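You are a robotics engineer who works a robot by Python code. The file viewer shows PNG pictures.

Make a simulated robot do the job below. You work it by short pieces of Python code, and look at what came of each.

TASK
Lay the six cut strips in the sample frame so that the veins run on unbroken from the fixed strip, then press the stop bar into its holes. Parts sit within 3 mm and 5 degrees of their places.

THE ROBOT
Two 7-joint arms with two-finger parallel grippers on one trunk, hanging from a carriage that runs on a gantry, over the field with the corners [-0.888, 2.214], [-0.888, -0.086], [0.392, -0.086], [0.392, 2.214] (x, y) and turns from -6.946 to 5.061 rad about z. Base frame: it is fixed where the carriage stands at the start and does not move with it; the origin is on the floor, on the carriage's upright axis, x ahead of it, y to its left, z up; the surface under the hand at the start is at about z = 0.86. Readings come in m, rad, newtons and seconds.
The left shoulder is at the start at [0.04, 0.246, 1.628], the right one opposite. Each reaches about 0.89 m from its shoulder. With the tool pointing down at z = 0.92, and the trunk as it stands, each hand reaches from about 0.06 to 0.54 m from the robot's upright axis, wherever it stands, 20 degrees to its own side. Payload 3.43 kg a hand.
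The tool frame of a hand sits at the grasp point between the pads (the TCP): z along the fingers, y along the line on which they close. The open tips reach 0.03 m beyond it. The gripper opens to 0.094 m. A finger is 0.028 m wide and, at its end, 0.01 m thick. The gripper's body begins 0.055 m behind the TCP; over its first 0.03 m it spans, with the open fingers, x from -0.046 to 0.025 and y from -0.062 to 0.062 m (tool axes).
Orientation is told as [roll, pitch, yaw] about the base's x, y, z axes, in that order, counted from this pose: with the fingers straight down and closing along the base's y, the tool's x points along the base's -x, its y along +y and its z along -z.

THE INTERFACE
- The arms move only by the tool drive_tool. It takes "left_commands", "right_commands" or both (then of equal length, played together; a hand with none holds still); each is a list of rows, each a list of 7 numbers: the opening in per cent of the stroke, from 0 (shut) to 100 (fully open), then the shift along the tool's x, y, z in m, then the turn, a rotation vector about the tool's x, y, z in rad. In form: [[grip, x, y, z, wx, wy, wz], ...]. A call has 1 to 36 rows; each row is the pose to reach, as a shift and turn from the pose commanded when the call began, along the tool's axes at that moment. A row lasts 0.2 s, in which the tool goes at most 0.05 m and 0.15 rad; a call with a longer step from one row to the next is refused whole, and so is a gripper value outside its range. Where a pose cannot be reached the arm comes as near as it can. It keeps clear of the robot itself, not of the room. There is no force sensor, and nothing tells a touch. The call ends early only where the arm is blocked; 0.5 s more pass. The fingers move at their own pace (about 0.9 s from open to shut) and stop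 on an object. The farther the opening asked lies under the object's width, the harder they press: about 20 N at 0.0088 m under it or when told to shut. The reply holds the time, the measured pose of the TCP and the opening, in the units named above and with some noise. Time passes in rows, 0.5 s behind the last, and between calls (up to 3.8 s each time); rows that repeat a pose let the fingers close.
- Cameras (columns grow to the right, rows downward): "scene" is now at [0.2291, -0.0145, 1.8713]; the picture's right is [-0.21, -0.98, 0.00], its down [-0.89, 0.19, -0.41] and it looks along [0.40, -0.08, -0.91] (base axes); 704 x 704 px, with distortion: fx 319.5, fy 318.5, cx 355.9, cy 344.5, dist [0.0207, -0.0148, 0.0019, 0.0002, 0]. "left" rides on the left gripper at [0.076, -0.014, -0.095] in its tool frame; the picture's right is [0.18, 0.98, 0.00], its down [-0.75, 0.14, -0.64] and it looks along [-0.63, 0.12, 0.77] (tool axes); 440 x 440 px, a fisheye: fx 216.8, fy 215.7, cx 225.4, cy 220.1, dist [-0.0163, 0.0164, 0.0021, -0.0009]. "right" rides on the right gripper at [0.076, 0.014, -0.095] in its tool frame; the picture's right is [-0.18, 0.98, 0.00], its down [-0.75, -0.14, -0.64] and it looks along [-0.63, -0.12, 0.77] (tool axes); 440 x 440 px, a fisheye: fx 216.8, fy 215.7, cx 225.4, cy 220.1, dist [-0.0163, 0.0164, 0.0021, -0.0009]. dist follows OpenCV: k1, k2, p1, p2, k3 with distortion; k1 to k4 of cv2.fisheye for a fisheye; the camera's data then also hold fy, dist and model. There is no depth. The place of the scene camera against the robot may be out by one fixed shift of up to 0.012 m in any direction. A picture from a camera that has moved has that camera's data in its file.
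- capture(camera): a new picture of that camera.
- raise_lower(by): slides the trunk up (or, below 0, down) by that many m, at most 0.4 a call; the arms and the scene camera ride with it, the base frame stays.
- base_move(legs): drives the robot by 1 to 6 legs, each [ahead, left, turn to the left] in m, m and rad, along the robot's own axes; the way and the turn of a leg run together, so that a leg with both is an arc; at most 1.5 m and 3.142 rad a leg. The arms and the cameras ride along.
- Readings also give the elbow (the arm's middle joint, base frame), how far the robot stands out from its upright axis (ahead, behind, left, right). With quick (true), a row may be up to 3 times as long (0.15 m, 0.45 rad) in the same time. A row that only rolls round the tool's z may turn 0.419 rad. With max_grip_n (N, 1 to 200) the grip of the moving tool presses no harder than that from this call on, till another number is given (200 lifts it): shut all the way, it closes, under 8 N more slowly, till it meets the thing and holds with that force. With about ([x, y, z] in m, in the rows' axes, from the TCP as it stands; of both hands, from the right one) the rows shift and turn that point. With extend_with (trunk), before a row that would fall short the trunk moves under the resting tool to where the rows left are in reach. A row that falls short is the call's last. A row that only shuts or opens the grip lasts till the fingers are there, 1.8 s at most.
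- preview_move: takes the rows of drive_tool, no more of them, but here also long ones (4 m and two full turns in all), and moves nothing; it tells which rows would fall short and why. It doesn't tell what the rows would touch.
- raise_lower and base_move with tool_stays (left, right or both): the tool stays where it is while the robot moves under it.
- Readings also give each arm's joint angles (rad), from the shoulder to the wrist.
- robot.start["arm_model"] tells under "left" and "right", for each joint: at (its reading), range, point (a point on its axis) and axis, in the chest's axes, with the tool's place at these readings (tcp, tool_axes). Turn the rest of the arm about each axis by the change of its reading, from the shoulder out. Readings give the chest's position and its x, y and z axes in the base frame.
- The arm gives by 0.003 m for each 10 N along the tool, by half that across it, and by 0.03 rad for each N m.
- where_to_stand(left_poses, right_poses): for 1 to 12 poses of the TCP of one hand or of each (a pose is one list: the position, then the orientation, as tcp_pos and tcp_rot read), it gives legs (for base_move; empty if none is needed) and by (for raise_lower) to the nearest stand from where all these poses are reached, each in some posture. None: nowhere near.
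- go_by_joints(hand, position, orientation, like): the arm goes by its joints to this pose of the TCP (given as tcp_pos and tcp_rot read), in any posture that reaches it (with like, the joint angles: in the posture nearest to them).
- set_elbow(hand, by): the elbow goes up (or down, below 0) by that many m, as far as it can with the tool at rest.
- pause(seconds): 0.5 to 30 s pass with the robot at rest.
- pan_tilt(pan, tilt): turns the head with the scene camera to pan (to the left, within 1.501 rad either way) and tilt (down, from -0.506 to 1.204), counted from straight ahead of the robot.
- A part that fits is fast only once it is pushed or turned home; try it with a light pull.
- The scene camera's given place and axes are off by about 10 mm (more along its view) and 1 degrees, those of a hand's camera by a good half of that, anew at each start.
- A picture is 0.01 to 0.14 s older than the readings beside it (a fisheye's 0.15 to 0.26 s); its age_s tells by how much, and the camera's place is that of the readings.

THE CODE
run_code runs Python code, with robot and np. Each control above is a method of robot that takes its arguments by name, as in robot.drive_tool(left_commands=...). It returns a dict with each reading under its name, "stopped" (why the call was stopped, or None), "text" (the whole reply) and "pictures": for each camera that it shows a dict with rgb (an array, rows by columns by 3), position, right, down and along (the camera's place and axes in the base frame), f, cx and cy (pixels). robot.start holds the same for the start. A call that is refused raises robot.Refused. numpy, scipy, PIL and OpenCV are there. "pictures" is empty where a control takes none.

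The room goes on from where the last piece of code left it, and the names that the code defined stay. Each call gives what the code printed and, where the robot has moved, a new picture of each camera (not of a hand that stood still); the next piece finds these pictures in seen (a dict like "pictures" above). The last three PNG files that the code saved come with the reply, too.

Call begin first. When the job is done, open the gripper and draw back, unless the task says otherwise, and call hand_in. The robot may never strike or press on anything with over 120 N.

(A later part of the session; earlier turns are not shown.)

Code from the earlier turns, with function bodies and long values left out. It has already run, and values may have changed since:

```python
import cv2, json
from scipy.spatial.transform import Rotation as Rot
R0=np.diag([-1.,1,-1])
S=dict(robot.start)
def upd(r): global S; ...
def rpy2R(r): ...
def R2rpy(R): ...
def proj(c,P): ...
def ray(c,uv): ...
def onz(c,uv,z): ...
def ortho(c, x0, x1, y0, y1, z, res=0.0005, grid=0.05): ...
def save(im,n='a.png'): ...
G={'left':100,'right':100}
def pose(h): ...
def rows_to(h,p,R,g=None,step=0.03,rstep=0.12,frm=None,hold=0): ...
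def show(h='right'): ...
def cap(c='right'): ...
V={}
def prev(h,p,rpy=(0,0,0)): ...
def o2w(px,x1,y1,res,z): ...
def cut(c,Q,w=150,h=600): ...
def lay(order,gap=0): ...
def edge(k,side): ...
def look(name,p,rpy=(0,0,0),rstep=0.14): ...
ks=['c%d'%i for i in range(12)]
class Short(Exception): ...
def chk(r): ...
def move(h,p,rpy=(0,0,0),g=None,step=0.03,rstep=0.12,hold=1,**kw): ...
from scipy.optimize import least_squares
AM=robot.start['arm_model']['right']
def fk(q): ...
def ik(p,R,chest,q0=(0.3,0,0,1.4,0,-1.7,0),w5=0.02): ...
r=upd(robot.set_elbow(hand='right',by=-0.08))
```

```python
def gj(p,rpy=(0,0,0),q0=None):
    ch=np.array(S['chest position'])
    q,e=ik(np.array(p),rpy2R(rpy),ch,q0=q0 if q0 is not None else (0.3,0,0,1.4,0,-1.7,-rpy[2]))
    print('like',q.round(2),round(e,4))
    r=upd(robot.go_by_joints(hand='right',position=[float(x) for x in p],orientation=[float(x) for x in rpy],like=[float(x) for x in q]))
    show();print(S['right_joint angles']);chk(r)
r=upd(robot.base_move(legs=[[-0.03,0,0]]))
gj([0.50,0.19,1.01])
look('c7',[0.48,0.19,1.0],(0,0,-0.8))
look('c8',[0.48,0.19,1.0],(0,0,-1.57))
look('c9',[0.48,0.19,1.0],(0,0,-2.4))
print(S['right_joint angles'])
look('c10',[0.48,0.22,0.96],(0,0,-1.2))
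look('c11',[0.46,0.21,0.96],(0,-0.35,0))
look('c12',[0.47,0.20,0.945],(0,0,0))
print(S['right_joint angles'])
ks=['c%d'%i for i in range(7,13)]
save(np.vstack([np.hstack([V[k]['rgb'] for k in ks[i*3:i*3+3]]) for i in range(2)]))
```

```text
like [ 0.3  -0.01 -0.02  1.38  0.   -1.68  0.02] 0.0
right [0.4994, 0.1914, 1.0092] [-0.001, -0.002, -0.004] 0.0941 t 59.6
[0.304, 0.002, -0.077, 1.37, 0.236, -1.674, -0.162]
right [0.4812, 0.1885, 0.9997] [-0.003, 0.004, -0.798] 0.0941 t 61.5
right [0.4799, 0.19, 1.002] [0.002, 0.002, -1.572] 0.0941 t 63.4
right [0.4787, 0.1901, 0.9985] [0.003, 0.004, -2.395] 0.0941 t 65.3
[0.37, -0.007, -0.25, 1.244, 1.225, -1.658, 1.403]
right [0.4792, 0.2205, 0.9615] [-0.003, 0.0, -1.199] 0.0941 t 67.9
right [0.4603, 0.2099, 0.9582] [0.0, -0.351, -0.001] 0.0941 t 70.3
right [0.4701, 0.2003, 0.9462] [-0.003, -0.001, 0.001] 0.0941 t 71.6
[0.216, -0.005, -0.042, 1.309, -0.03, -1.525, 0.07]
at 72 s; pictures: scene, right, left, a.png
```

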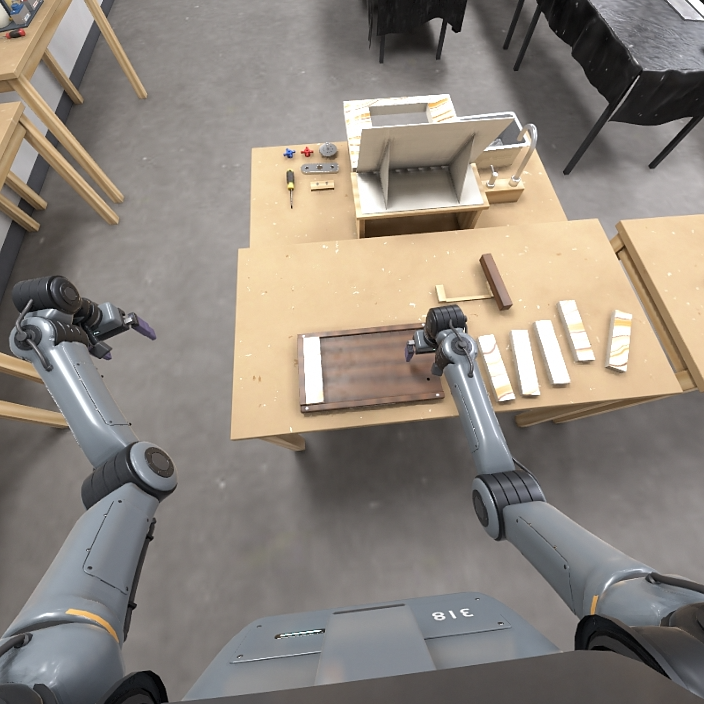

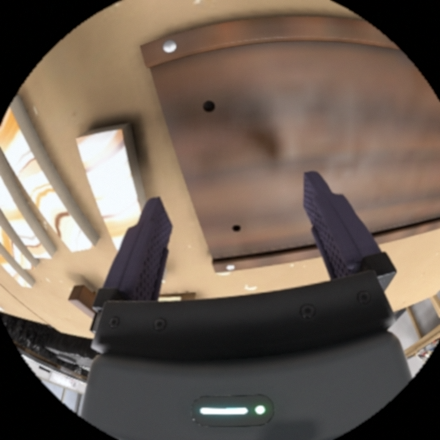

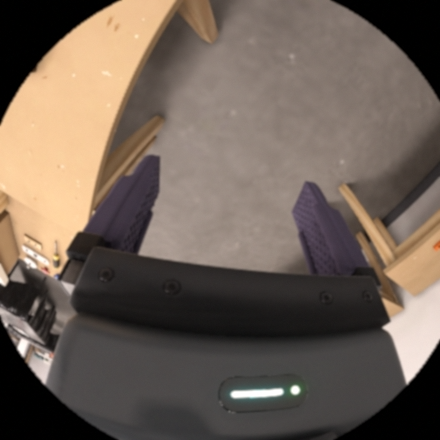

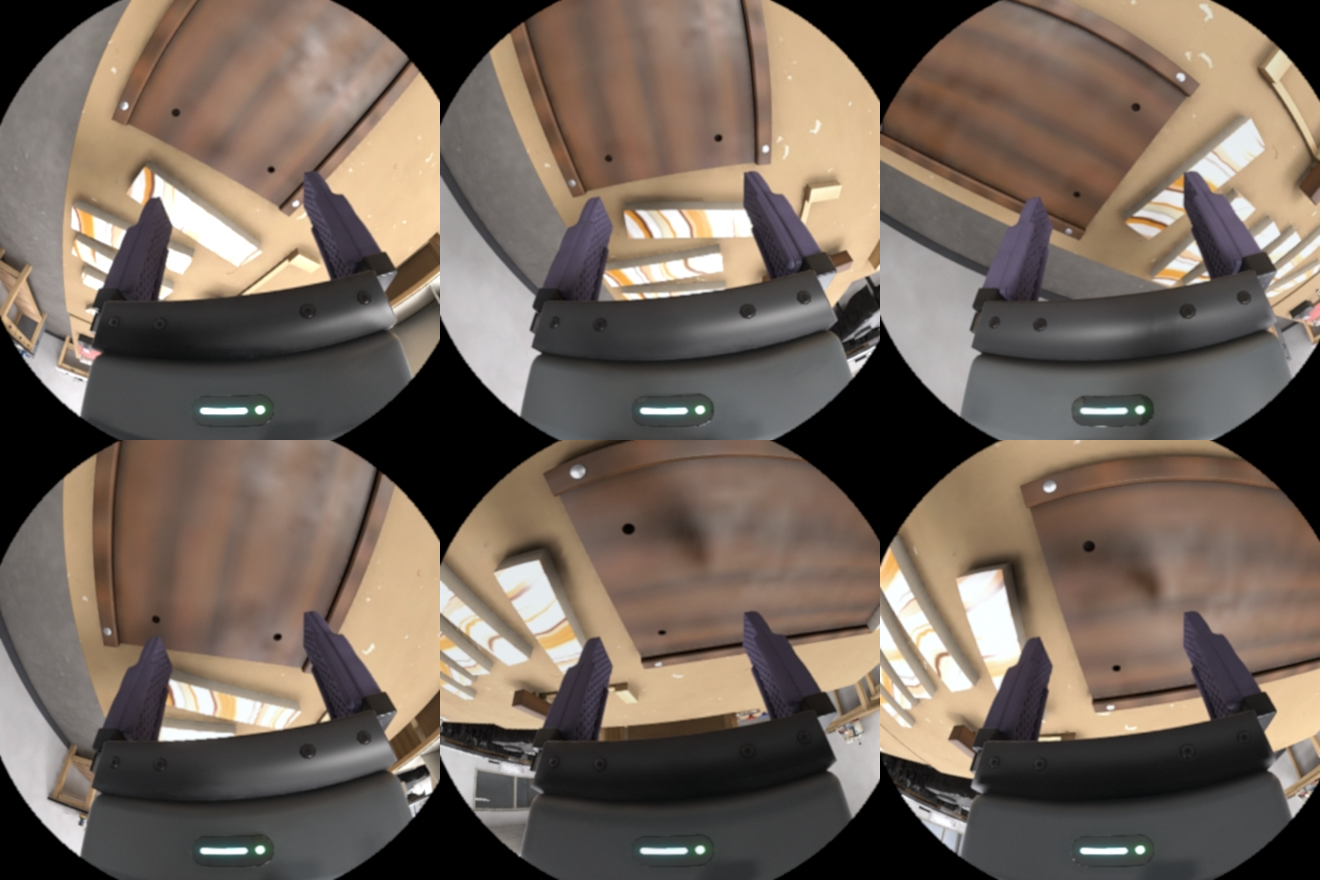

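```python
from scipy import ndimage as ndi
def blob(c,uv,sign,sig=2.0,win=9):
    g=c['rgb'].astype(float); g=g[...,2] if sign>0 else g.mean(2)
    L=sign*(ndi.gaussian_filter(g,sig)-ndi.gaussian_filter(g,sig*2))
    u,v=int(round(uv[0])),int(round(uv[1]))
    if not(win+2<u<438-win and win+2<v<290): return None
    w=L[v-win:v+win+1,u-win:u+win+1]; i,j=np.unravel_index(w.argmax(),w.shape)
    if i in(0,2*win) or j in (0,2*win): return None
    dj=.5*(w[i,j-1]-w[i,j+1])/(w[i,j-1]-2*w[i,j]+w[i,j+1]);di=.5*(w[i-1,j]-w[i+1,j])/(w[i-1,j]-2*w[i,j]+w[i+1,j])
    return np.array([u-win+j+dj,v-win+i+di]),w[i,j]
FM=np.zeros((440,440),np.uint8)
cv2.fillPoly(FM,[np.array([[150,190],[178,215],[165,300],[90,305],[120,225]]),np.array([[298,168],[322,165],[395,260],[330,290],[298,200]])],1)
F0={'h1':([.419,.196,.875],-1),'h2':([.537,.196,.875],-1),'s1':([.368,.181,.886],1),'s2':([.592,.181,.886],1),
's3':([.369,.549,.886],1),'s4':([.589,.549,.886],1),'k1':([.675,.192,.86],1)}
obs=[]
for k in ['c%d'%i for i in range(13)]+['r4','r5','r6','r7','r8','r9']:
    for f,(P,sg) in F0.items():
        if f=='k1': continue
        uv=proj(V[k],P); b=blob(V[k],uv,sg)
        if b is None or FM[int(b[0][1]),int(b[0][0])] or np.hypot(*(b[0]-[225,220]))>222: continue
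        if f in('s3','s4') and k not in('r7','r8','r9'): continue
        if b[1]>5: obs.append((k,f,b[0]))
print(len(obs))
def corr(c,x):
    A=np.stack([c['right'],c['down'],c['along']],1);u,_,vt=np.linalg.svd(A);A=u@vt
    B=A@Rot.from_rotvec(x[:3]).as_matrix()
    d=dict(c);d['right'],d['down'],d['along']=B.T;d['position']=c['position']+A@x[3:6];return d
fn=['h1','h2','s1','s2','s3','s4']
def resid(x):
    return np.concatenate([proj(corr(V[k],x),x[6+3*fn.index(f):9+3*fn.index(f)])-uv for k,f,uv in obs])
s=least_squares(resid,np.r_[np.zeros(6),np.concatenate([F0[f][0] for f in fn])],loss='soft_l1',f_scale=0.7,x_scale=0.001)
CX=s.x[:6];print(CX.round(4));print(dict(zip(fn,s.x[6:].reshape(-1,3).round(4).tolist())))
rr=resid(s.x).reshape(-1,2);print(np.sqrt((rr**2).mean()))
for (k,f,uv),e in zip(obs,rr): print(k,f,uv.round(0),e.round(1),end=' | ')
print(np.sqrt(np.diag(np.linalg.inv(s.jac.T@s.jac)))[:12].round(4)*0.5)
```

```text
61
[-0.0026  0.0027  0.0122 -0.0057 -0.0086  0.0021]
{'h1': [0.4131, 0.1939, 0.8714], 'h2': [0.5325, 0.1933, 0.8727], 's1': [0.3641, 0.1785, 0.8815], 's2': [0.585, 0.1772, 0.8796], 's3': [0.365, 0.5465, 0.8784], 's4': [0.5925, 0.5452, 0.8706]}
2.74821207204335
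c0 h1 [194.  70.] [-0.1 -0.2] | c0 h2 [222. 186.] [-0.1 -0.3] | c0 s1 [160.  22.] [-0.6  0.2] | c0 s2 [218. 228.] [-0.3  0.2] | c1 h1 [247.  81.] [-0.3 -0.6] | c1 h2 [182. 172.] [-0.7 -0.3] | c1 s1 [267.  33.] [-1.  -1.2] | c2 h2 [174. 141.] [0.9 0.7] | c2 s1 [342. 106.] [0.6 1. ] | c3 s2 [134.  68.] [16.7  8.5] | c4 h2 [198.  98.] [ 0.6 -0.4] | c4 s1 [273. 221.] [-0.1 -0.7] | c5 h1 [282. 129.] [-0.3  0.1] | c5 h2 [188. 152.] [-0.3 -0.2] | c5 s1 [320. 113.] [-0.   0.1] | c5 s2 [146. 155.] [-2.  -0.6] | c6 h1 [238.  83.] [-0.6  1. ] | c6 h2 [227. 173.] [0.4 0.9] | c6 s1 [229.  39.] [-1.9  1.1] | c6 s2 [214. 207.] [0.1 1.5] | c7 h1 [175. 112.] [-0.1 -0.6] | c7 h2 [271. 169.] [-0.1  0.3] | c7 s1 [125. 106.] [-1.1  0.3] | c7 s2 [295. 203.] [0.2 1. ] | c8 s1 [133. 182.] [ 0.2 -0.7] | c8 s2 [325. 149.] [ 1.6 -0.7] | c9 s1 [189. 230.] [-0.2 -0.3] | c9 s2 [308.  54.] [-5.9 20.8] | c11 h1 [187.  88.] [3.  0.1] | c11 h2 [222. 192.] [1.2 0. ] | c11 s1 [135.  34.] [ 4.3 -0.7] | c11 s2 [218. 224.] [ 0.4 -0.3] | c12 h1 [210. 107.] [-0.9  0.3] | c12 h2 [236. 228.] [-0.   0.5] | c12 s1 [169.  49.] [0.1 0.1] | c12 s2 [230. 267.] [-0.3  0.5] | r4 h1 [361. 111.] [ 0.1 -0.2] | r4 h2 [352. 193.] [-0.1 -0.2] | r4 s1 [354.  70.] [0.9 0.7] | r5 h1 [285.  69.] [ 0.1 -2.4] | r5 h2 [293. 168.] [ 0.1 -2. ] | r5 s1 [265.  24.] [-0.4 -2.6] | r5 s2 [284. 205.] [-1.1 -0.6] | r6 h1 [194.  99.] [0.8 0.7] | r6 h2 [218. 190.] [0.4 0.4] | r6 s1 [167.  60.] [0.1 1.3] | r6 s2 [215. 225.] [0.1 0.8] | r7 h1 [ 60. 152.] [-0.8 -2.2] | r7 h2 [ 96. 217.] [-0.6 -1.6] | r7 s1 [ 36. 127.] [-1.8 -1.2] | r7 s2 [103. 244.] [ 0.1 -1.2] | r7 s3 [333.  41.] [-0.2 -1.1] | r8 h1 [ 24. 169.] [0.2 0.2] | r8 h2 [ 58. 224.] [0.7 0.4] | r8 s2 [ 67. 247.] [1.  0.3] | r8 s3 [238.  46.] [0.9 1.4] | r8 s4 [263. 219.] [-0.1  0.8] | r9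 h2 [ 32. 225.] [-0.  -0.1] | r9 s2 [ 42. 248.] [ 0.4 -0. ] | r9 s3 [185.  24.] [-0.3 -0.1] | r9 s4 [232. 218.] [ 0.1 -0.6] | [0.0035  0.0017  0.00125 0.00045 0.00125 0.0008  0.0003  0.00025 0.0011
 0.0003  0.00025 0.00105]
at 72 s; pictures: none, as the robot has not moved
```

```python
def detect(FP,CX,ks):
    obs=[]
    for k in ks:
        for f,(P,sg) in FP.items():
            uv=proj(corr(V[k],CX),P); b=blob(V[k],uv,sg,win=6)
            if b is None or FM[int(b[0][1]),int(b[0][0])] or np.hypot(*(b[0]-[225,220]))>222: continue
            if f in('s3','s4') and k not in('r7','r8','r9'): continue
            if b[1]>4: obs.append((k,f,b[0]))
    return obs
FP={f:(s.x[6+3*i:9+3*i],F0[f][1]) for i,f in enumerate(fn)}
KS=['c%d'%i for i in range(13)]+['r4','r5','r6','r7','r8','r9']
obs=detect(FP,CX,KS);print(len(obs))
s=least_squares(resid,s.x,loss='soft_l1',f_scale=0.7,x_scale=0.001)
CX=s.x[:6];print(CX.round(4));print(dict(zip(fn,s.x[6:].reshape(-1,3).round(4).tolist())))
rr=resid(s.x).reshape(-1,2);print(np.sqrt((rr**2).mean()))
for k in KS: print(k,[(f,e.round(1).tolist()) for (kk,f,uv),e in zip(obs,rr) if kk==k])
print(np.sqrt(np.diag(np.linalg.inv(s.jac.T@s.jac)))[:12].round(4)*0.5)
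# reading noise at rest
ps=[];
for i in range(8):
    c=cap();ps.append(np.r_[c['position'],c['along'],S['right_tcp_pos'],S['right_tcp_rot'],blob(c,(210,107),-1)[0]])
np.set_printoptions(suppress=True,linewidth=200)
print(np.array(ps).round(4))
```

```text
74
[-0.0001  0.0006  0.0122 -0.0053 -0.0087  0.0026]
{'h1': [0.4127, 0.1935, 0.8716], 'h2': [0.5324, 0.1929, 0.8719], 's1': [0.3639, 0.1786, 0.8809], 's2': [0.5829, 0.1776, 0.8801], 's3': [0.3647, 0.5467, 0.8779], 's4': [0.5926, 0.545, 0.8691]}
0.8532610353132919
c0 [('h1', [-0.9, -0.2]), ('h2', [-0.4, -0.1]), ('s1', [-0.7, 0.4]), ('s2', [-0.3, -0.2])]
c1 [('h1', [-0.5, -0.9]), ('h2', [-0.9, -0.3]), ('s1', [-1.0, -1.0])]
c2 [('h1', [1.1, 1.0]), ('h2', [1.0, 0.5]), ('s1', [0.7, 1.1]), ('s2', [0.6, 0.6])]
c3 [('h1', [-0.4, 0.4]), ('h2', [0.3, 0.7]), ('s2', [0.1, 0.9])]
c4 [('h1', [0.1, -0.6]), ('h2', [1.1, -0.3]), ('s1', [0.1, -0.2]), ('s2', [0.7, -0.4])]
c5 [('h1', [0.2, 0.1]), ('h2', [-0.2, -0.2]), ('s1', [0.2, 0.4]), ('s2', [-0.6, -0.3])]
c6 [('h1', [-0.9, 0.9]), ('h2', [0.3, 1.0]), ('s1', [-1.9, 1.3]), ('s2', [0.5, 1.2])]
c7 [('h1', [-0.7, 0.1]), ('h2', [-0.3, 0.7]), ('s1', [-1.1, 0.5]), ('s2', [-0.4, 0.8])]
c8 [('h1', [0.3, -1.0]), ('h2', [0.2, -0.5]), ('s1', [0.2, -0.5]), ('s2', [0.4, -0.3])]
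c9 [('h1', [-0.6, -0.1]), ('h2', [-0.5, 0.2]), ('s1', [-0.2, 0.1]), ('s2', [-0.1, -0.1])]
c10 [('h1', [1.2, -1.3]), ('h2', [1.2, -0.6]), ('s1', [0.9, -0.8])]
c11 [('h1', [1.8, 0.2]), ('h2', [0.9, 0.0]), ('s1', [4.0, -1.0]), ('s2', [0.5, -0.2])]
c12 [('h1', [-1.9, 0.3]), ('h2', [-0.4, 0.6]), ('s1', [-0.0, 0.1]), ('s2', [-0.2, 0.4])]
r4 [('h1', [0.2, -0.2]), ('h2', [-0.2, -0.0]), ('s1', [0.9, 0.6])]
r5 [('h1', [-0.3, -2.6]), ('h2', [-0.2, -1.8]), ('s1', [-0.5, -2.6]), ('s2', [-0.5, -1.1])]
r6 [('h1', [0.3, 0.9]), ('h2', [0.2, 0.7]), ('s1', [0.1, 1.5]), ('s2', [0.2, 0.6])]
r7 [('h1', [-1.1, -1.8]), ('h2', [-0.5, -1.4]), ('s1', [-1.5, -1.0]), ('s2', [-0.4, -1.3]), ('s3', [-0.2, -1.3])]
r8 [('h1', [-0.0, 0.6]), ('h2', [0.9, 0.6]), ('s2', [0.6, 0.2]), ('s3', [1.0, 1.4]), ('s4', [-0.1, 0.8])]
r9 [('h2', [0.2, 0.0]), ('s2', [-0.1, -0.2]), ('s3', [-0.3, -0.0]), ('s4', [0.1, -0.7])]
[0.0029  0.0017  0.00125 0.0004  0.0011  0.00085 0.00025 0.0002  0.00105
 0.00025 0.0002  0.0011 ]
[[  0.394    0.2143   1.0396   0.63    -0.1203  -0.7672   0.4701   0.2003   0.9462  -0.003   -0.001    0.001  209.9599 106.6561]
 [  0.394    0.2143   1.0396   0.63    -0.1203  -0.7672   0.4701   0.2003   0.9462  -0.003   -0.001    0.001  209.9334 106.6613]
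 [  0.394    0.2143   1.0396   0.63    -0.1203  -0.7672   0.4701   0.2003   0.9462  -0.003   -0.001    0.001  209.9807 106.6125]
 [  0.394    0.2143   1.0396   0.63    -0.1203  -0.7672   0.4701   0.2003   0.9462  -0.003   -0.001    0.001  210.0234 106.6185]
 [  0.394    0.2143   1.0396   0.63    -0.1203  -0.7672   0.4701   0.2003   0.9462  -0.003   -0.001    0.001  209.9637 106.6531]
 [  0.394    0.2143   1.0396   0.63    -0.1203  -0.7672   0.4701   0.2003   0.9462  -0.003   -0.001    0.001  210.0224 106.7034]
 [  0.394    0.2143   1.0396   0.63    -0.1203  -0.7672   0.4701   0.2003   0.9462  -0.003   -0.001    0.001  209.9947 106.6541]
 [  0.394    0.2143   1.0396   0.63    -0.1203  -0.7672   0.4701   0.2003   0.9462  -0.003   -0.001    0.001  209.9697 106.7061]]
at 72 s; pictures: none, as the robot has not moved
```

```python
ps=[]
for i in range(8):
    upd(robot.pause(seconds=0.5));c=cap()
    p,R=pose('right')
    ps.append(np.r_[R.T@(c['position']-p),R.T@c['along'],S['right_tcp_pos'],S['right_tcp_rot'],blob(c,(210,107),-1)[0],fk(S['right_joint angles'])[0]+S['chest position']])
print(np.array(ps).round(4))
for k in KS:
    p,R=V[k]['tcp'];print(k,(R.T@(V[k]['position']-p)).round(4),(R.T@V[k]['along']).round(4),(R.T@V[k]['right']).round(4))
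```

```text
[[  0.076    0.0139  -0.0936  -0.6293  -0.1189   0.768    0.4698   0.2002   0.946   -0.003   -0.001    0.001  210.578  104.9963   0.4708   0.1998   0.9448]
 [  0.076    0.0138  -0.0935  -0.6293  -0.1189   0.768    0.4698   0.2002   0.946   -0.003   -0.001    0.001  210.679  104.9118   0.4708   0.1992   0.9448]
 [  0.076    0.0139  -0.0935  -0.6293  -0.1189   0.7679   0.4698   0.2002   0.946   -0.003   -0.001    0.001  210.5727 104.9807   0.4708   0.1992   0.9448]
 [  0.076    0.0138  -0.0936  -0.6294  -0.1189   0.7679   0.4698   0.2003   0.946   -0.003   -0.001    0.001  210.5734 104.8156   0.4708   0.1992   0.9448]
 [  0.0761   0.0138  -0.0936  -0.6294  -0.1188   0.7679   0.4699   0.2003   0.946   -0.003   -0.001    0.001  210.5565 104.783    0.4708   0.1992   0.9448]
 [  0.0761   0.0139  -0.0936  -0.6294  -0.1188   0.7679   0.4699   0.2002   0.946   -0.003   -0.001    0.001  210.5668 104.8548   0.4708   0.1992   0.9448]
 [  0.076    0.0139  -0.0936  -0.6293  -0.1189   0.7679   0.4698   0.2002   0.946   -0.003   -0.001    0.001  210.6345 104.8047   0.4708   0.1992   0.9448]
 [  0.076    0.0139  -0.0936  -0.6293  -0.1189   0.7679   0.4698   0.2002   0.946   -0.003   -0.001    0.001  210.5938 104.8568   0.4708   0.1992   0.9448]]
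c0 [ 0.0765  0.0143 -0.0948] [-0.6304 -0.1182  0.7673] [-0.1843  0.9829 -0.0002]
c1 [ 0.0759  0.0129 -0.0937] [-0.6316 -0.1171  0.7665] [-0.1828  0.9832 -0.0005]
c2 [ 0.0766  0.0137 -0.0945] [-0.6305 -0.1208  0.7668] [-0.1868  0.9824  0.0012]
c3 [ 0.0782  0.0153 -0.0941] [-0.6297 -0.1198  0.7675] [-0.1858  0.9825  0.001 ]
c4 [ 0.0758  0.0135 -0.0941] [-0.6311 -0.1166  0.7668] [-0.1842  0.9829 -0.0019]
c5 [ 0.0758  0.013  -0.095 ] [-0.6312 -0.1147  0.7672] [-0.1823  0.9832 -0.003 ]
c6 [ 0.0773  0.0137 -0.0957] [-0.6311 -0.1164  0.767 ] [-0.1818  0.9833 -0.0003]
c7 [ 0.0754  0.0137 -0.0938] [-0.6308 -0.1169  0.7671] [-0.1844  0.9829 -0.0018]
c8 [ 0.0752  0.0134 -0.0937] [-0.6329 -0.1169  0.7653] [-0.1832  0.9831 -0.0013]
c9 [ 0.0761  0.0152 -0.0935] [-0.6315 -0.1171  0.7665] [-0.1832  0.983  -0.0009]
c10 [ 0.0733  0.0139 -0.0939] [-0.6296 -0.1201  0.7676] [-0.1861  0.9825  0.0012]
c11 [ 0.0757  0.0126 -0.0941] [-0.6301 -0.1184  0.7674] [-0.184   0.983   0.0006]
c12 [ 0.076   0.0138 -0.0935] [-0.6291 -0.1186  0.7682] [-0.186   0.9826 -0.0007]
r4 [ 0.0752  0.0129 -0.0928] [-0.631  -0.119   0.7666] [-0.1855  0.9827 -0.0002]
r5 [ 0.0749  0.0138 -0.0943] [-0.632  -0.1183  0.7659] [-0.1851  0.9828 -0.001 ]
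r6 [ 0.0767  0.0135 -0.0946] [-0.6313 -0.1157  0.7669] [-0.1845  0.9828 -0.0036]
r7 [ 0.0743  0.0118 -0.093 ] [-0.6314 -0.1186  0.7663] [-0.1851  0.9828 -0.0003]
r8 [ 0.0765  0.0133 -0.0945] [-0.6292 -0.1194  0.768 ] [-0.1856  0.9826  0.0008]
r9 [ 0.075   0.0138 -0.0946] [-0.6318 -0.1168  0.7663] [-0.1831  0.9831 -0.0011]
at 76 s; pictures: scene
```

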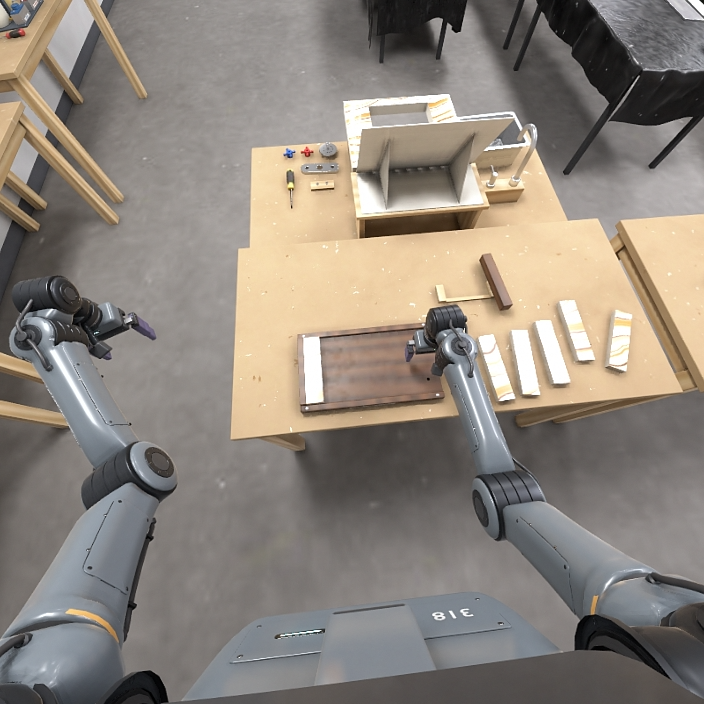

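```python
def snap(name=None,t=0.8):
    upd(robot.pause(seconds=t)); c=cap(); c['tcp']=pose('right'); c['q']=list(S['right_joint angles']); c['chest']=(np.array(S['chest position']),np.array(S['chest axes']))
    if name: V[name]=c
    return c
def look(name,p,rpy=(0,0,0),rstep=0.14):
    move('right',p,rpy,hold=1,rstep=rstep); return snap(name)
snap('d0')
look('d1',[0.46,0.21,0.96],(0,-0.35,0))
look('d2',[0.50,0.22,0.95],(0,0.2,0))
look('d3',[0.48,0.21,0.96],(0,0,0.8))
look('d4',[0.48,0.22,0.96],(0,0,1.57))
look('d5',[0.48,0.21,0.96],(0,0,2.7))
look('d6',[0.48,0.25,1.0],(0,0,1.4))
look('d7',[0.48,0.15,1.01],(0,0,0))
look('d8',[0.48,0.17,0.96],(0,0,-0.8))
look('d9',[0.48,0.17,0.96],(0,0,-1.57))
look('d10',[0.48,0.19,0.97],(0,0,-2.5))
look('d11',[0.48,0.14,1.0],(0,0,-1.3))
look('d12',[0.48,0.27,0.98],(0,0,0))
KS=['d%d'%i for i in range(13)]
fn=['h1','h2','s1','s2']
FP={f:(s.x[6+3*i:9+3*i],F0[f][1]) for i,f in enumerate(fn)}
obs=detect(FP,CX,KS);print(len(obs))
s=least_squares(resid,s.x[:18],loss='soft_l1',f_scale=0.7,x_scale=0.001)
CX=s.x[:6];print(CX.round(4));print(dict(zip(fn,s.x[6:].reshape(-1,3).round(4).tolist())))
rr=resid(s.x).reshape(-1,2);print(np.sqrt((rr**2).mean()))
for k in KS: print(k,[(f,e.round(1).tolist()) for (kk,f,uv),e in zip(obs,rr) if kk==k])
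for k in KS:
    c=V[k];p,R=c['tcp'];pf,Rf=fk(c['q']);pf=c['chest'][1].T@pf+c['chest'][0];Rf=c['chest'][1].T@Rf
    print(k,(R.T@(c['position']-p)).round(4),(Rf.T@(c['position']-pf)).round(4),(Rf.T@c['along']).round(4))
```

```text
right [0.4608, 0.2087, 0.9588] [0.0, -0.348, 0.001] 0.0941 t 77.5
right [0.5004, 0.2214, 0.9518] [0.001, 0.202, -0.002] 0.0941 t 79.8
right [0.4792, 0.2108, 0.9602] [-0.003, -0.002, 0.799] 0.0941 t 82.3
right [0.482, 0.2189, 0.9599] [0.002, -0.002, 1.578] 0.0941 t 84.6
right [0.4791, 0.2097, 0.9598] [-0.002, 0.002, 2.701] 0.0941 t 87.8
right [0.4789, 0.2504, 0.9988] [-0.001, 0.003, 1.398] 0.0941 t 91.1
right [0.4784, 0.1493, 1.0089] [0.005, 0.007, -0.004] 0.0941 t 94.6
right [0.4831, 0.1695, 0.9595] [-0.002, 0.001, -0.801] 0.0941 t 97.2
right [0.4775, 0.17, 0.9607] [0.002, 0.004, -1.574] 0.0941 t 99.6
right [0.4809, 0.1902, 0.9707] [0.008, 0.001, -2.502] 0.0941 t 102.4
right [0.4809, 0.1404, 0.9989] [-0.001, 0.009, -1.304] 0.0941 t 105.4
right [0.4788, 0.2694, 0.9803] [0.0, -0.004, 0.003] 0.0941 t 108.9
49
[ 0.005  -0.0045  0.0109 -0.0044 -0.009   0.0042]
{'h1': [0.4121, 0.1933, 0.8686], 'h2': [0.5329, 0.1929, 0.8687], 's1': [0.3632, 0.1785, 0.8784], 's2': [0.5828, 0.1774, 0.8773]}
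0.7658002376294383
d0 [('h1', [-2.7, 1.3]), ('h2', [-0.2, 1.1]), ('s1', [-0.5, 0.6]), ('s2', [-0.4, 0.9])]
d1 [('h1', [-0.4, 0.2]), ('h2', [-0.2, 0.2]), ('s1', [1.9, 0.1]), ('s2', [-0.0, -0.1])]
d2 [('h1', [0.7, 0.5]), ('h2', [0.3, 0.2]), ('s1', [0.0, 0.2]), ('s2', [0.3, -0.2])]
d3 [('h1', [2.7, 0.2]), ('h2', [1.6, 0.0]), ('s1', [2.3, -0.0])]
d4 [('h1', [1.1, -0.2]), ('h2', [0.3, -1.2]), ('s1', [1.0, -0.3]), ('s2', [0.4, -1.4])]
d5 [('h1', [-0.6, 0.4]), ('h2', [0.5, 0.3]), ('s2', [-0.3, 1.2])]
d6 [('h1', [0.2, 0.2]), ('h2', [-0.4, -0.1]), ('s1', [-0.0, 0.3]), ('s2', [-0.3, -0.2])]
d7 [('h1', [-1.0, -0.6]), ('h2', [-0.5, 0.4]), ('s1', [-0.9, -0.4]), ('s2', [-0.8, 0.5])]
d8 [('h1', [-0.4, -2.4]), ('h2', [-0.4, -1.1]), ('s1', [-0.4, -0.9])]
d9 [('h1', [0.7, -0.7]), ('h2', [0.3, -0.3]), ('s1', [0.3, -0.3]), ('s2', [0.3, -0.0])]
d10 [('h1', [-0.0, -0.9]), ('h2', [-0.5, -0.7]), ('s1', [0.4, -0.4]), ('s2', [-0.2, -0.3])]
d11 [('h1', [0.3, 0.3]), ('h2', [-0.2, 0.0]), ('s1', [0.4, 0.2]), ('s2', [-0.3, -0.0])]
d12 [('h1', [-0.4, 0.1]), ('h2', [-0.1, 0.6]), ('s1', [-0.5, 0.2]), ('s2', [0.1, 0.3])]
d0 [ 0.076   0.0139 -0.0936] [ 0.0767  0.0156 -0.0947] [-0.6312 -0.1153  0.7669]
d1 [ 0.0766  0.015  -0.0943] [ 0.0773  0.0147 -0.0948] [-0.6313 -0.1192  0.7665]
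d2 [ 0.0752  0.0133 -0.0941] [ 0.0758  0.015  -0.0959] [-0.6322 -0.1174  0.7658]
d3 [ 0.0763  0.0114 -0.0935] [ 0.0768  0.0137 -0.0948] [-0.6297 -0.1194  0.7677]
d4 [ 0.0757  0.0145 -0.094 ] [ 0.0758  0.0143 -0.0955] [-0.631  -0.1215  0.7663]
d5 [ 0.0771  0.0147 -0.0934] [ 0.0763  0.0141 -0.095 ] [-0.6316 -0.1184  0.7662]
d6 [ 0.0768  0.0144 -0.094 ] [ 0.0765  0.0146 -0.0953] [-0.6308 -0.1195  0.7668]
d7 [ 0.0751  0.0139 -0.0931] [ 0.077   0.0151 -0.0935] [-0.6315 -0.1172  0.7664]
d8 [ 0.0751  0.0133 -0.0949] [ 0.0757  0.0141 -0.0958] [-0.6314 -0.1171  0.7665]
d9 [ 0.0754  0.0136 -0.0948] [ 0.0765  0.0131 -0.0955] [-0.6301 -0.1157  0.7678]
d10 [ 0.0753  0.0146 -0.0933] [ 0.0757  0.0137 -0.0955] [-0.6316 -0.1173  0.7663]
d11 [ 0.0748  0.0137 -0.095 ] [ 0.0758  0.0145 -0.0959] [-0.6309 -0.1213  0.7664]
d12 [ 0.0766  0.014  -0.0929] [ 0.0768  0.0145 -0.0938] [-0.6315 -0.1182  0.7664]
at 110 s; pictures: scene, right
```

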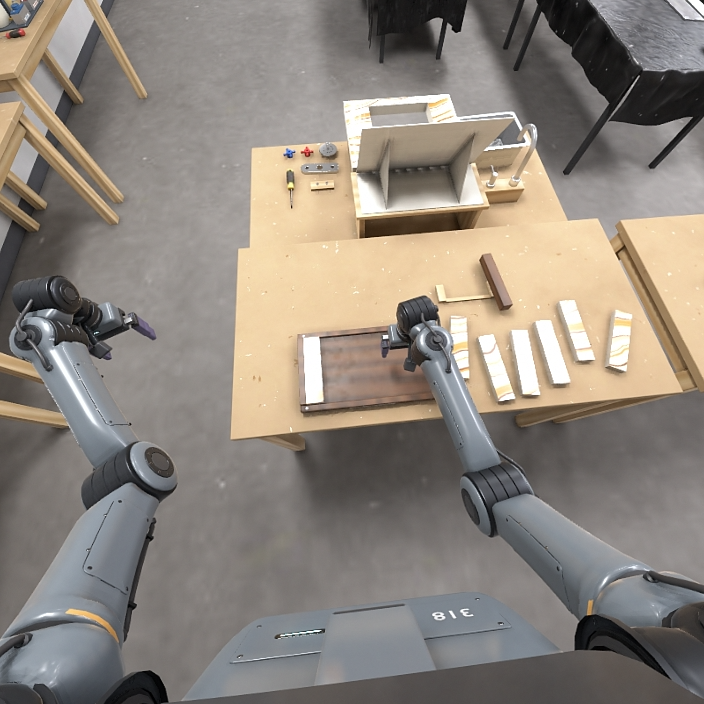

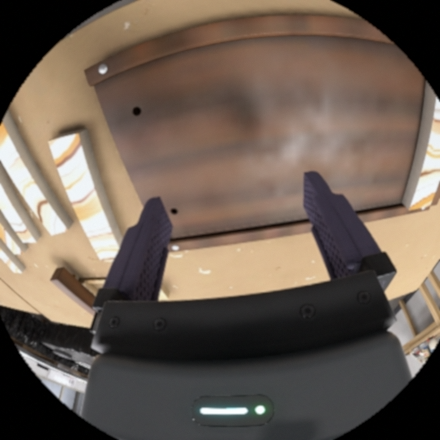

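```python
OFF=np.array([0.076,0.014,-0.095])
c=V['d0'];
Acam=np.mean([V[k]['tcp'][1].T@np.stack([V[k]['right'],V[k]['down'],V[k]['along']],1) for k in KS],0);u,_,vt=np.linalg.svd(Acam);Acam=u@vt
def tcp_of(c,w):
    A=np.stack([c['right'],c['down'],c['along']],1);u,_,vt=np.linalg.svd(A);Rc=u@vt@Acam.T;pc=c['position']-Rc@OFF
    p,R=c['tcp'];pf,Rf=fk(c['q']);pf=c['chest'][1].T@pf+c['chest'][0];Rf=c['chest'][1].T@Rf
    w=np.array(w,float);w/=w.sum()
    return w[0]*pc+w[1]*p+w[2]*pf, Rot.from_matrix([Rc,R,Rf]).mean(weights=w).as_matrix()
def camfrom(c,p,R):
    d=dict(c);d['position']=p+R@OFF;d['right'],d['down'],d['along']=(R@Acam).T;return d
for w in [(1,0,0),(0,1,0),(0,0,1),(1,1,1),(1,0,1),(1,1,0)]:
    W={k:camfrom(V[k],*tcp_of(V[k],w)) for k in KS}
    def rs(x): return np.concatenate([proj(corr(W[k],x),x[6+3*fn.index(f):9+3*fn.index(f)])-uv for k,f,uv in obs])
    t=least_squares(rs,s.x,loss='soft_l1',f_scale=0.7,x_scale=0.001)
    print(w,np.sqrt((t.fun**2).mean()).round(3),t.x.round(4))
```

```text
(1, 0, 0) 0.766 [ 0.005  -0.0045  0.0109 -0.0044 -0.009   0.0042  0.4121  0.1933  0.8686  0.5329  0.1929  0.8687  0.3632  0.1785  0.8784  0.5828  0.1774  0.8773]
(0, 1, 0) 0.765 [ 0.0021 -0.0075  0.0141 -0.0038 -0.0083  0.0035  0.4123  0.1943  0.8724  0.5322  0.1934  0.8725  0.3639  0.1798  0.882   0.5821  0.1777  0.8808]
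(0, 0, 1) 0.599 [ 0.0089 -0.0048  0.0041 -0.0035 -0.0066  0.0023  0.4126  0.1928  0.8719  0.5328  0.193   0.8718  0.3638  0.1777  0.8816  0.5829  0.1776  0.88  ]
(1, 1, 1) 0.55 [ 0.0057 -0.0065  0.009  -0.0036 -0.008   0.0035  0.4124  0.1934  0.8708  0.5326  0.1931  0.871   0.3637  0.1787  0.8805  0.5826  0.1776  0.8792]
(1, 0, 1) 0.585 [ 0.0071 -0.0052  0.0071 -0.0038 -0.0078  0.0034  0.4124  0.1931  0.8702  0.5328  0.1929  0.8703  0.3636  0.1781  0.8799  0.5828  0.1775  0.8787]
(1, 1, 0) 0.628 [ 0.0044 -0.0073  0.0116 -0.0037 -0.0086  0.0041  0.4123  0.1937  0.8703  0.5325  0.1932  0.8705  0.3636  0.1792  0.88    0.5825  0.1775  0.8788]
at 110 s; pictures: none, as the robot has not moved
```

```python
WT=(1,1,1.3)
W={k:camfrom(V[k],*tcp_of(V[k],WT)) for k in KS}
t=least_squares(rs,s.x,loss='soft_l1',f_scale=0.7,x_scale=0.001);CX=t.x[:6];print(t.x.round(4))
def fix(c):
    p,R=tcp_of(c,WT); d=corr(camfrom(c,p,R),CX); d['T']=(p,R); return d
c=fix(V['d12']);p,R=c['T']
im=cv2.resize(c['rgb'],None,fx=4,fy=4,interpolation=cv2.INTER_CUBIC)
for sy in(-1,1):
    for pts in ([(-.014,.047,.03),(.014,.047,.03),(.014,.057,.03),(-.014,.057,.03),(-.014,.047,.03)],[(.014,.047,.03),(.014,.047,-.05)],[(0,.047,.03),(0,.047,-.05)]):
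        P=np.array(pts)*[1,sy,1];uv=proj(c,p+P@R.T)
        cv2.polylines(im,[((uv+.5)*4-.5).round().astype(np.int32)],False,(0,255,0),1)
save(im[600:1300,350:1650],'a.png')
save(ortho(c,0.33,0.62,0.13,0.6,0.879,0.0004,0.02),'b.png')
```

```text
[ 0.0059 -0.0063  0.0086 -0.0036 -0.0079  0.0034  0.4125  0.1934  0.8709  0.5326  0.1931  0.871   0.3637  0.1786  0.8806  0.5826  0.1776  0.8793]
at 110 s; pictures: a.png, b.png
```

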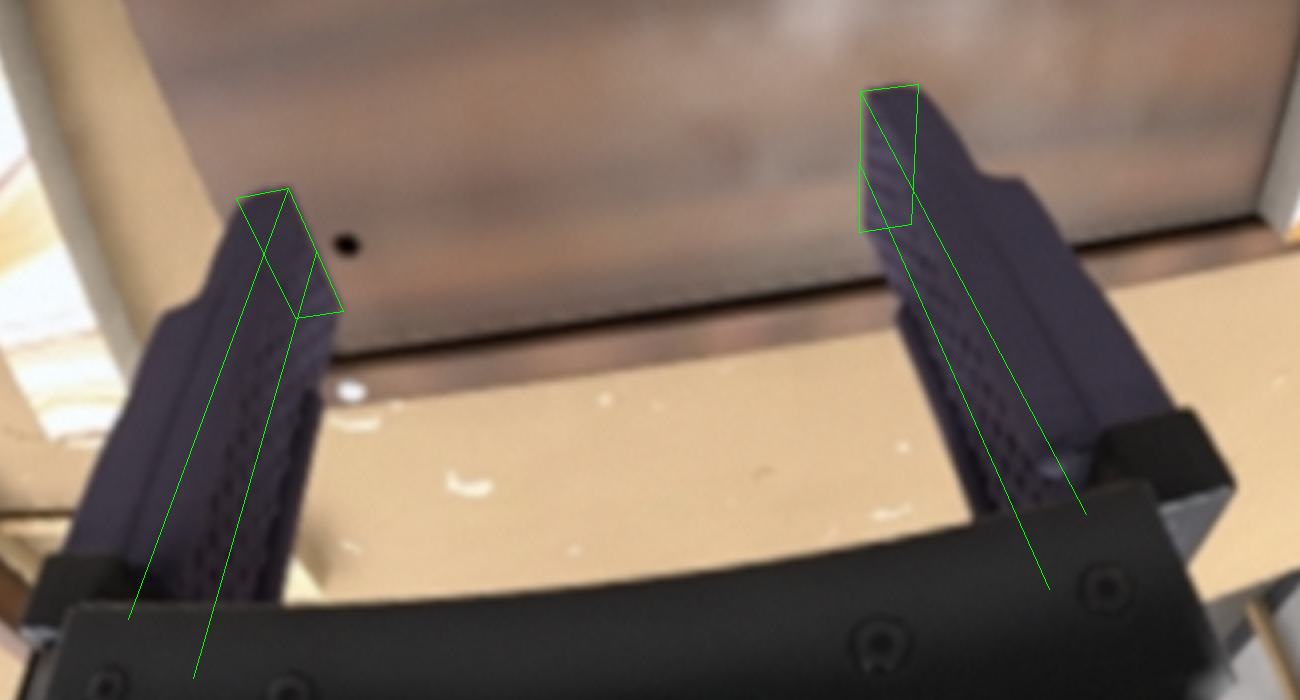

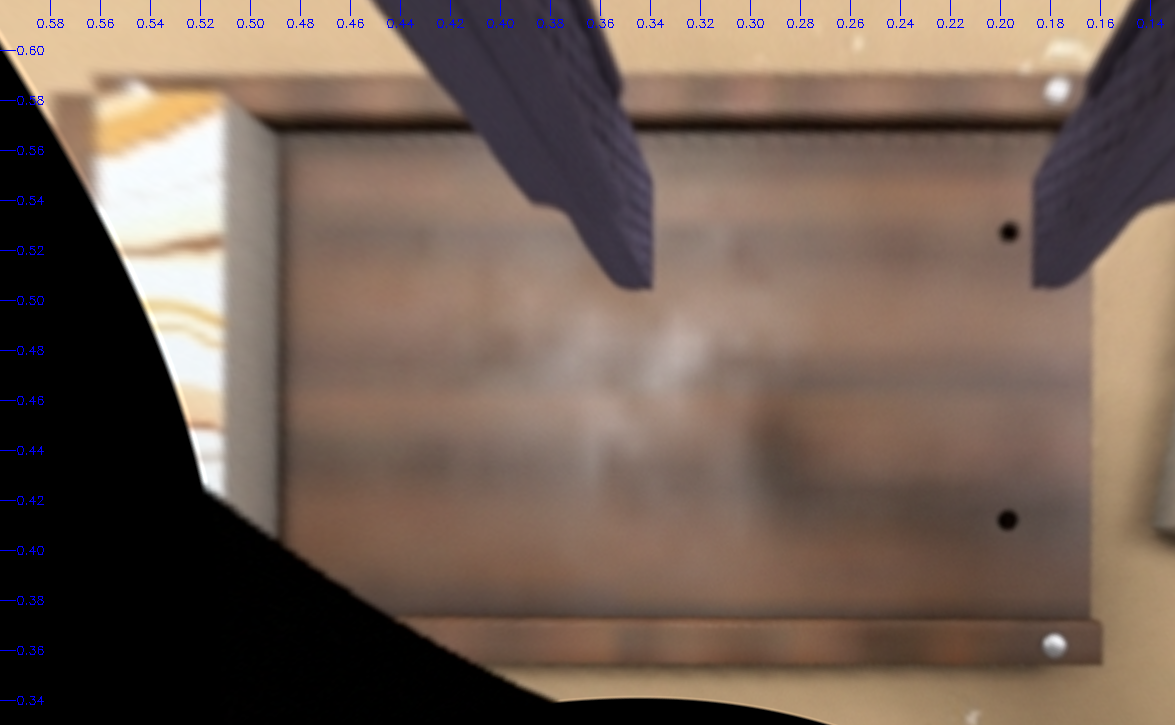

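```python
W={k:fix(V[k]) for k in KS}
OCC=FM.copy();OCC[285:]=1;yy,xx=np.mgrid[:440,:440];OCC[np.hypot(xx-225,yy-220)>222]=1;OCC[:3]=1
def patch(c,x0,x1,y0,y1,z,res=0.0007):
    X,Y=np.meshgrid(np.arange(x1,x0,-res),np.arange(y1,y0,-res),indexing='ij')
    uv=proj(c,np.stack([X,Y,np.full_like(X,z)],-1)).astype(np.float32)
    bad=cv2.remap(OCC,uv[...,0],uv[...,1],cv2.INTER_NEAREST,borderValue=1).mean()
    g=cv2.remap(c['rgb'].astype(np.float32),uv[...,0],uv[...,1],cv2.INTER_LINEAR)[...,2]
    g=ndi.gaussian_filter(g,1)-ndi.gaussian_filter(g,8)
    return (g-g.mean())/(g.std()+1e-6),bad
def sweep(W,box,zs):
    ks=[k for k in W if patch(W[k],*box,zs[len(zs)//2])[1]==0]
    sc=[np.mean([patch(W[k],*box,z)[0] for k in ks],0).var() for z in zs]
    return ks,round(zs[int(np.argmax(sc))],4),round(max(sc),2)
zs=np.arange(0.845,0.895,0.0005)
print('table',sweep(W,(.635,.675,.175,.215),zs))
print('table2',sweep(W,(.598,.625,.145,.2),zs))
print('table3',sweep(W,(.315,.34,.19,.23),zs))
print('stripA',sweep(W,(.43,.50,.082,.10),zs))
print('stripB',sweep(W,(.40,.50,-.02,.008),zs))
print('floor',sweep(W,(.39,.55,.18,.25),zs))
save(np.hstack([ortho(W[k],0.38,0.63,0.02,0.15,0.878,0.0003,0.02) for k in('d7','d6','d11')]),'a.png')
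```

```text
table (['d1', 'd4', 'd6', 'd7', 'd9', 'd11', 'd12'], np.float64(0.8585), np.float32(0.9))
table2 (['d0', 'd1', 'd4', 'd6', 'd7', 'd9', 'd10', 'd11'], np.float64(0.8625), np.float32(0.42))
table3 (['d4', 'd5', 'd6', 'd9', 'd11'], np.float64(0.86), np.float32(0.76))
stripA (['d1', 'd2', 'd3', 'd5', 'd7', 'd9', 'd11', 'd12'], np.float64(0.877), np.float32(0.91))
stripB (['d0', 'd2', 'd7', 'd12'], np.float64(0.845), np.float32(0.68))
floor (['d0', 'd1', 'd2', 'd3', 'd5', 'd6', 'd9', 'd11'], np.float64(0.871), np.float32(0.86))
at 110 s; pictures: a.png
```

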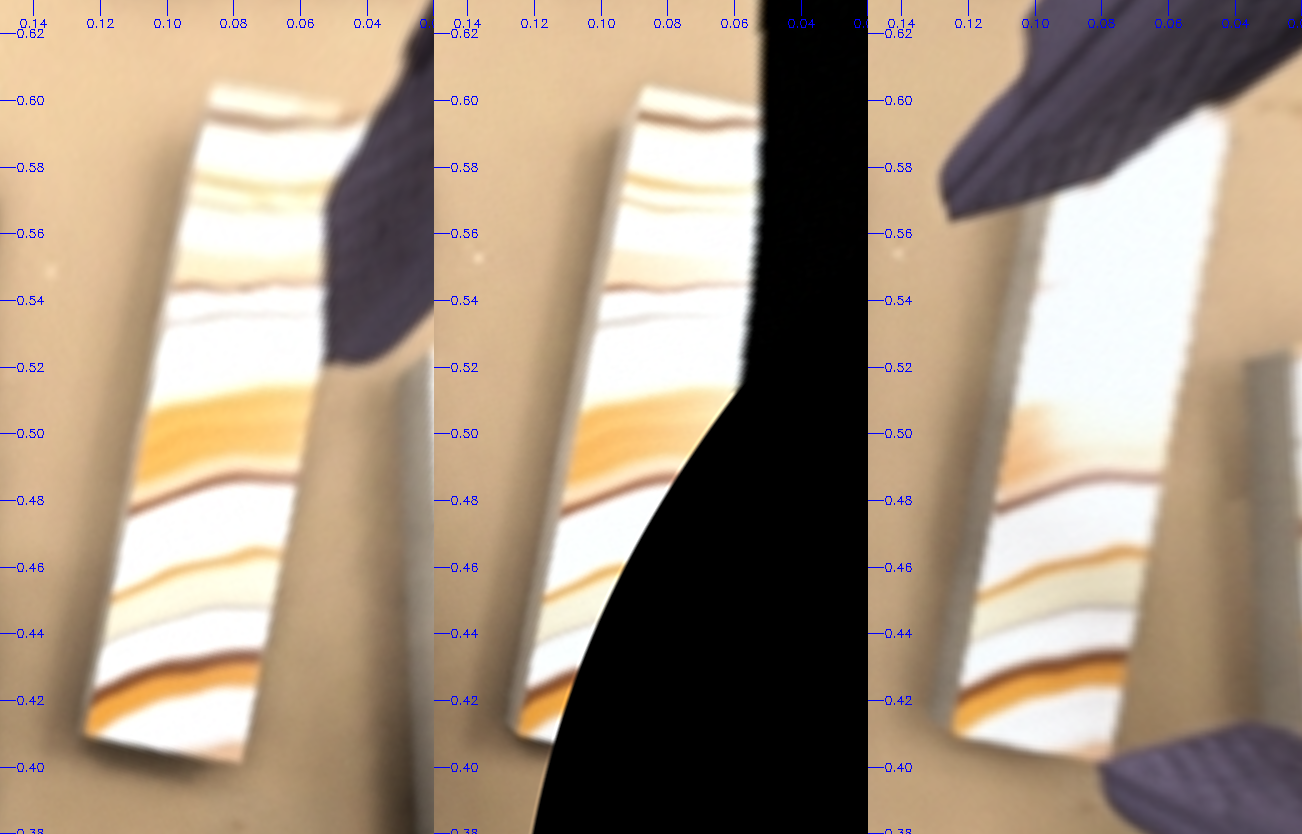

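```python
move('right',[0.48,0.19,0.98])
r=upd(robot.base_move(legs=[[0,0.26,0]]));chk(r)
W['e0']=fix(look('e0',[0.485,0.50,0.97]))
W['e1']=fix(look('e1',[0.473,0.46,0.95],(0,0,1.5708)))
W['e2']=fix(look('e2',[0.473,0.53,0.96],(0,0,1.5708)))
W['e3']=fix(look('e3',[0.485,0.45,0.96]))
save(np.hstack([ortho(W[k],0.345,0.605,0.42,0.57,0.889,0.00025,0.02) for k in('e0','e2')]),'a.png')
save(np.hstack([ortho(W[k],0.345,0.605,0.36,0.51,0.879,0.00025,0.02) for k in('e1','e3')]),'b.png')
save(np.hstack([ortho(W[k],0.345,0.605,0.15,0.30,0.879,0.00025,0.02) for k in('d4','d9')]),'c.png')
```

```text
right [0.478, 0.1904, 0.9793] [0.002, 0.005, 0.004] 0.0941 t 111.0
right [0.4845, 0.4993, 0.9702] [0.001, 0.004, -0.005] 0.0941 t 114.2
right [0.4745, 0.4606, 0.9508] [-0.005, 0.0, 1.577] 0.0941 t 117.7
right [0.4727, 0.529, 0.9593] [0.003, 0.0, 1.573] 0.0941 t 119.7
right [0.4837, 0.4514, 0.9598] [-0.007, -0.003, -0.006] 0.0941 t 123.5
at 124 s; pictures: scene, right, left, a.png, b.png, c.png
```

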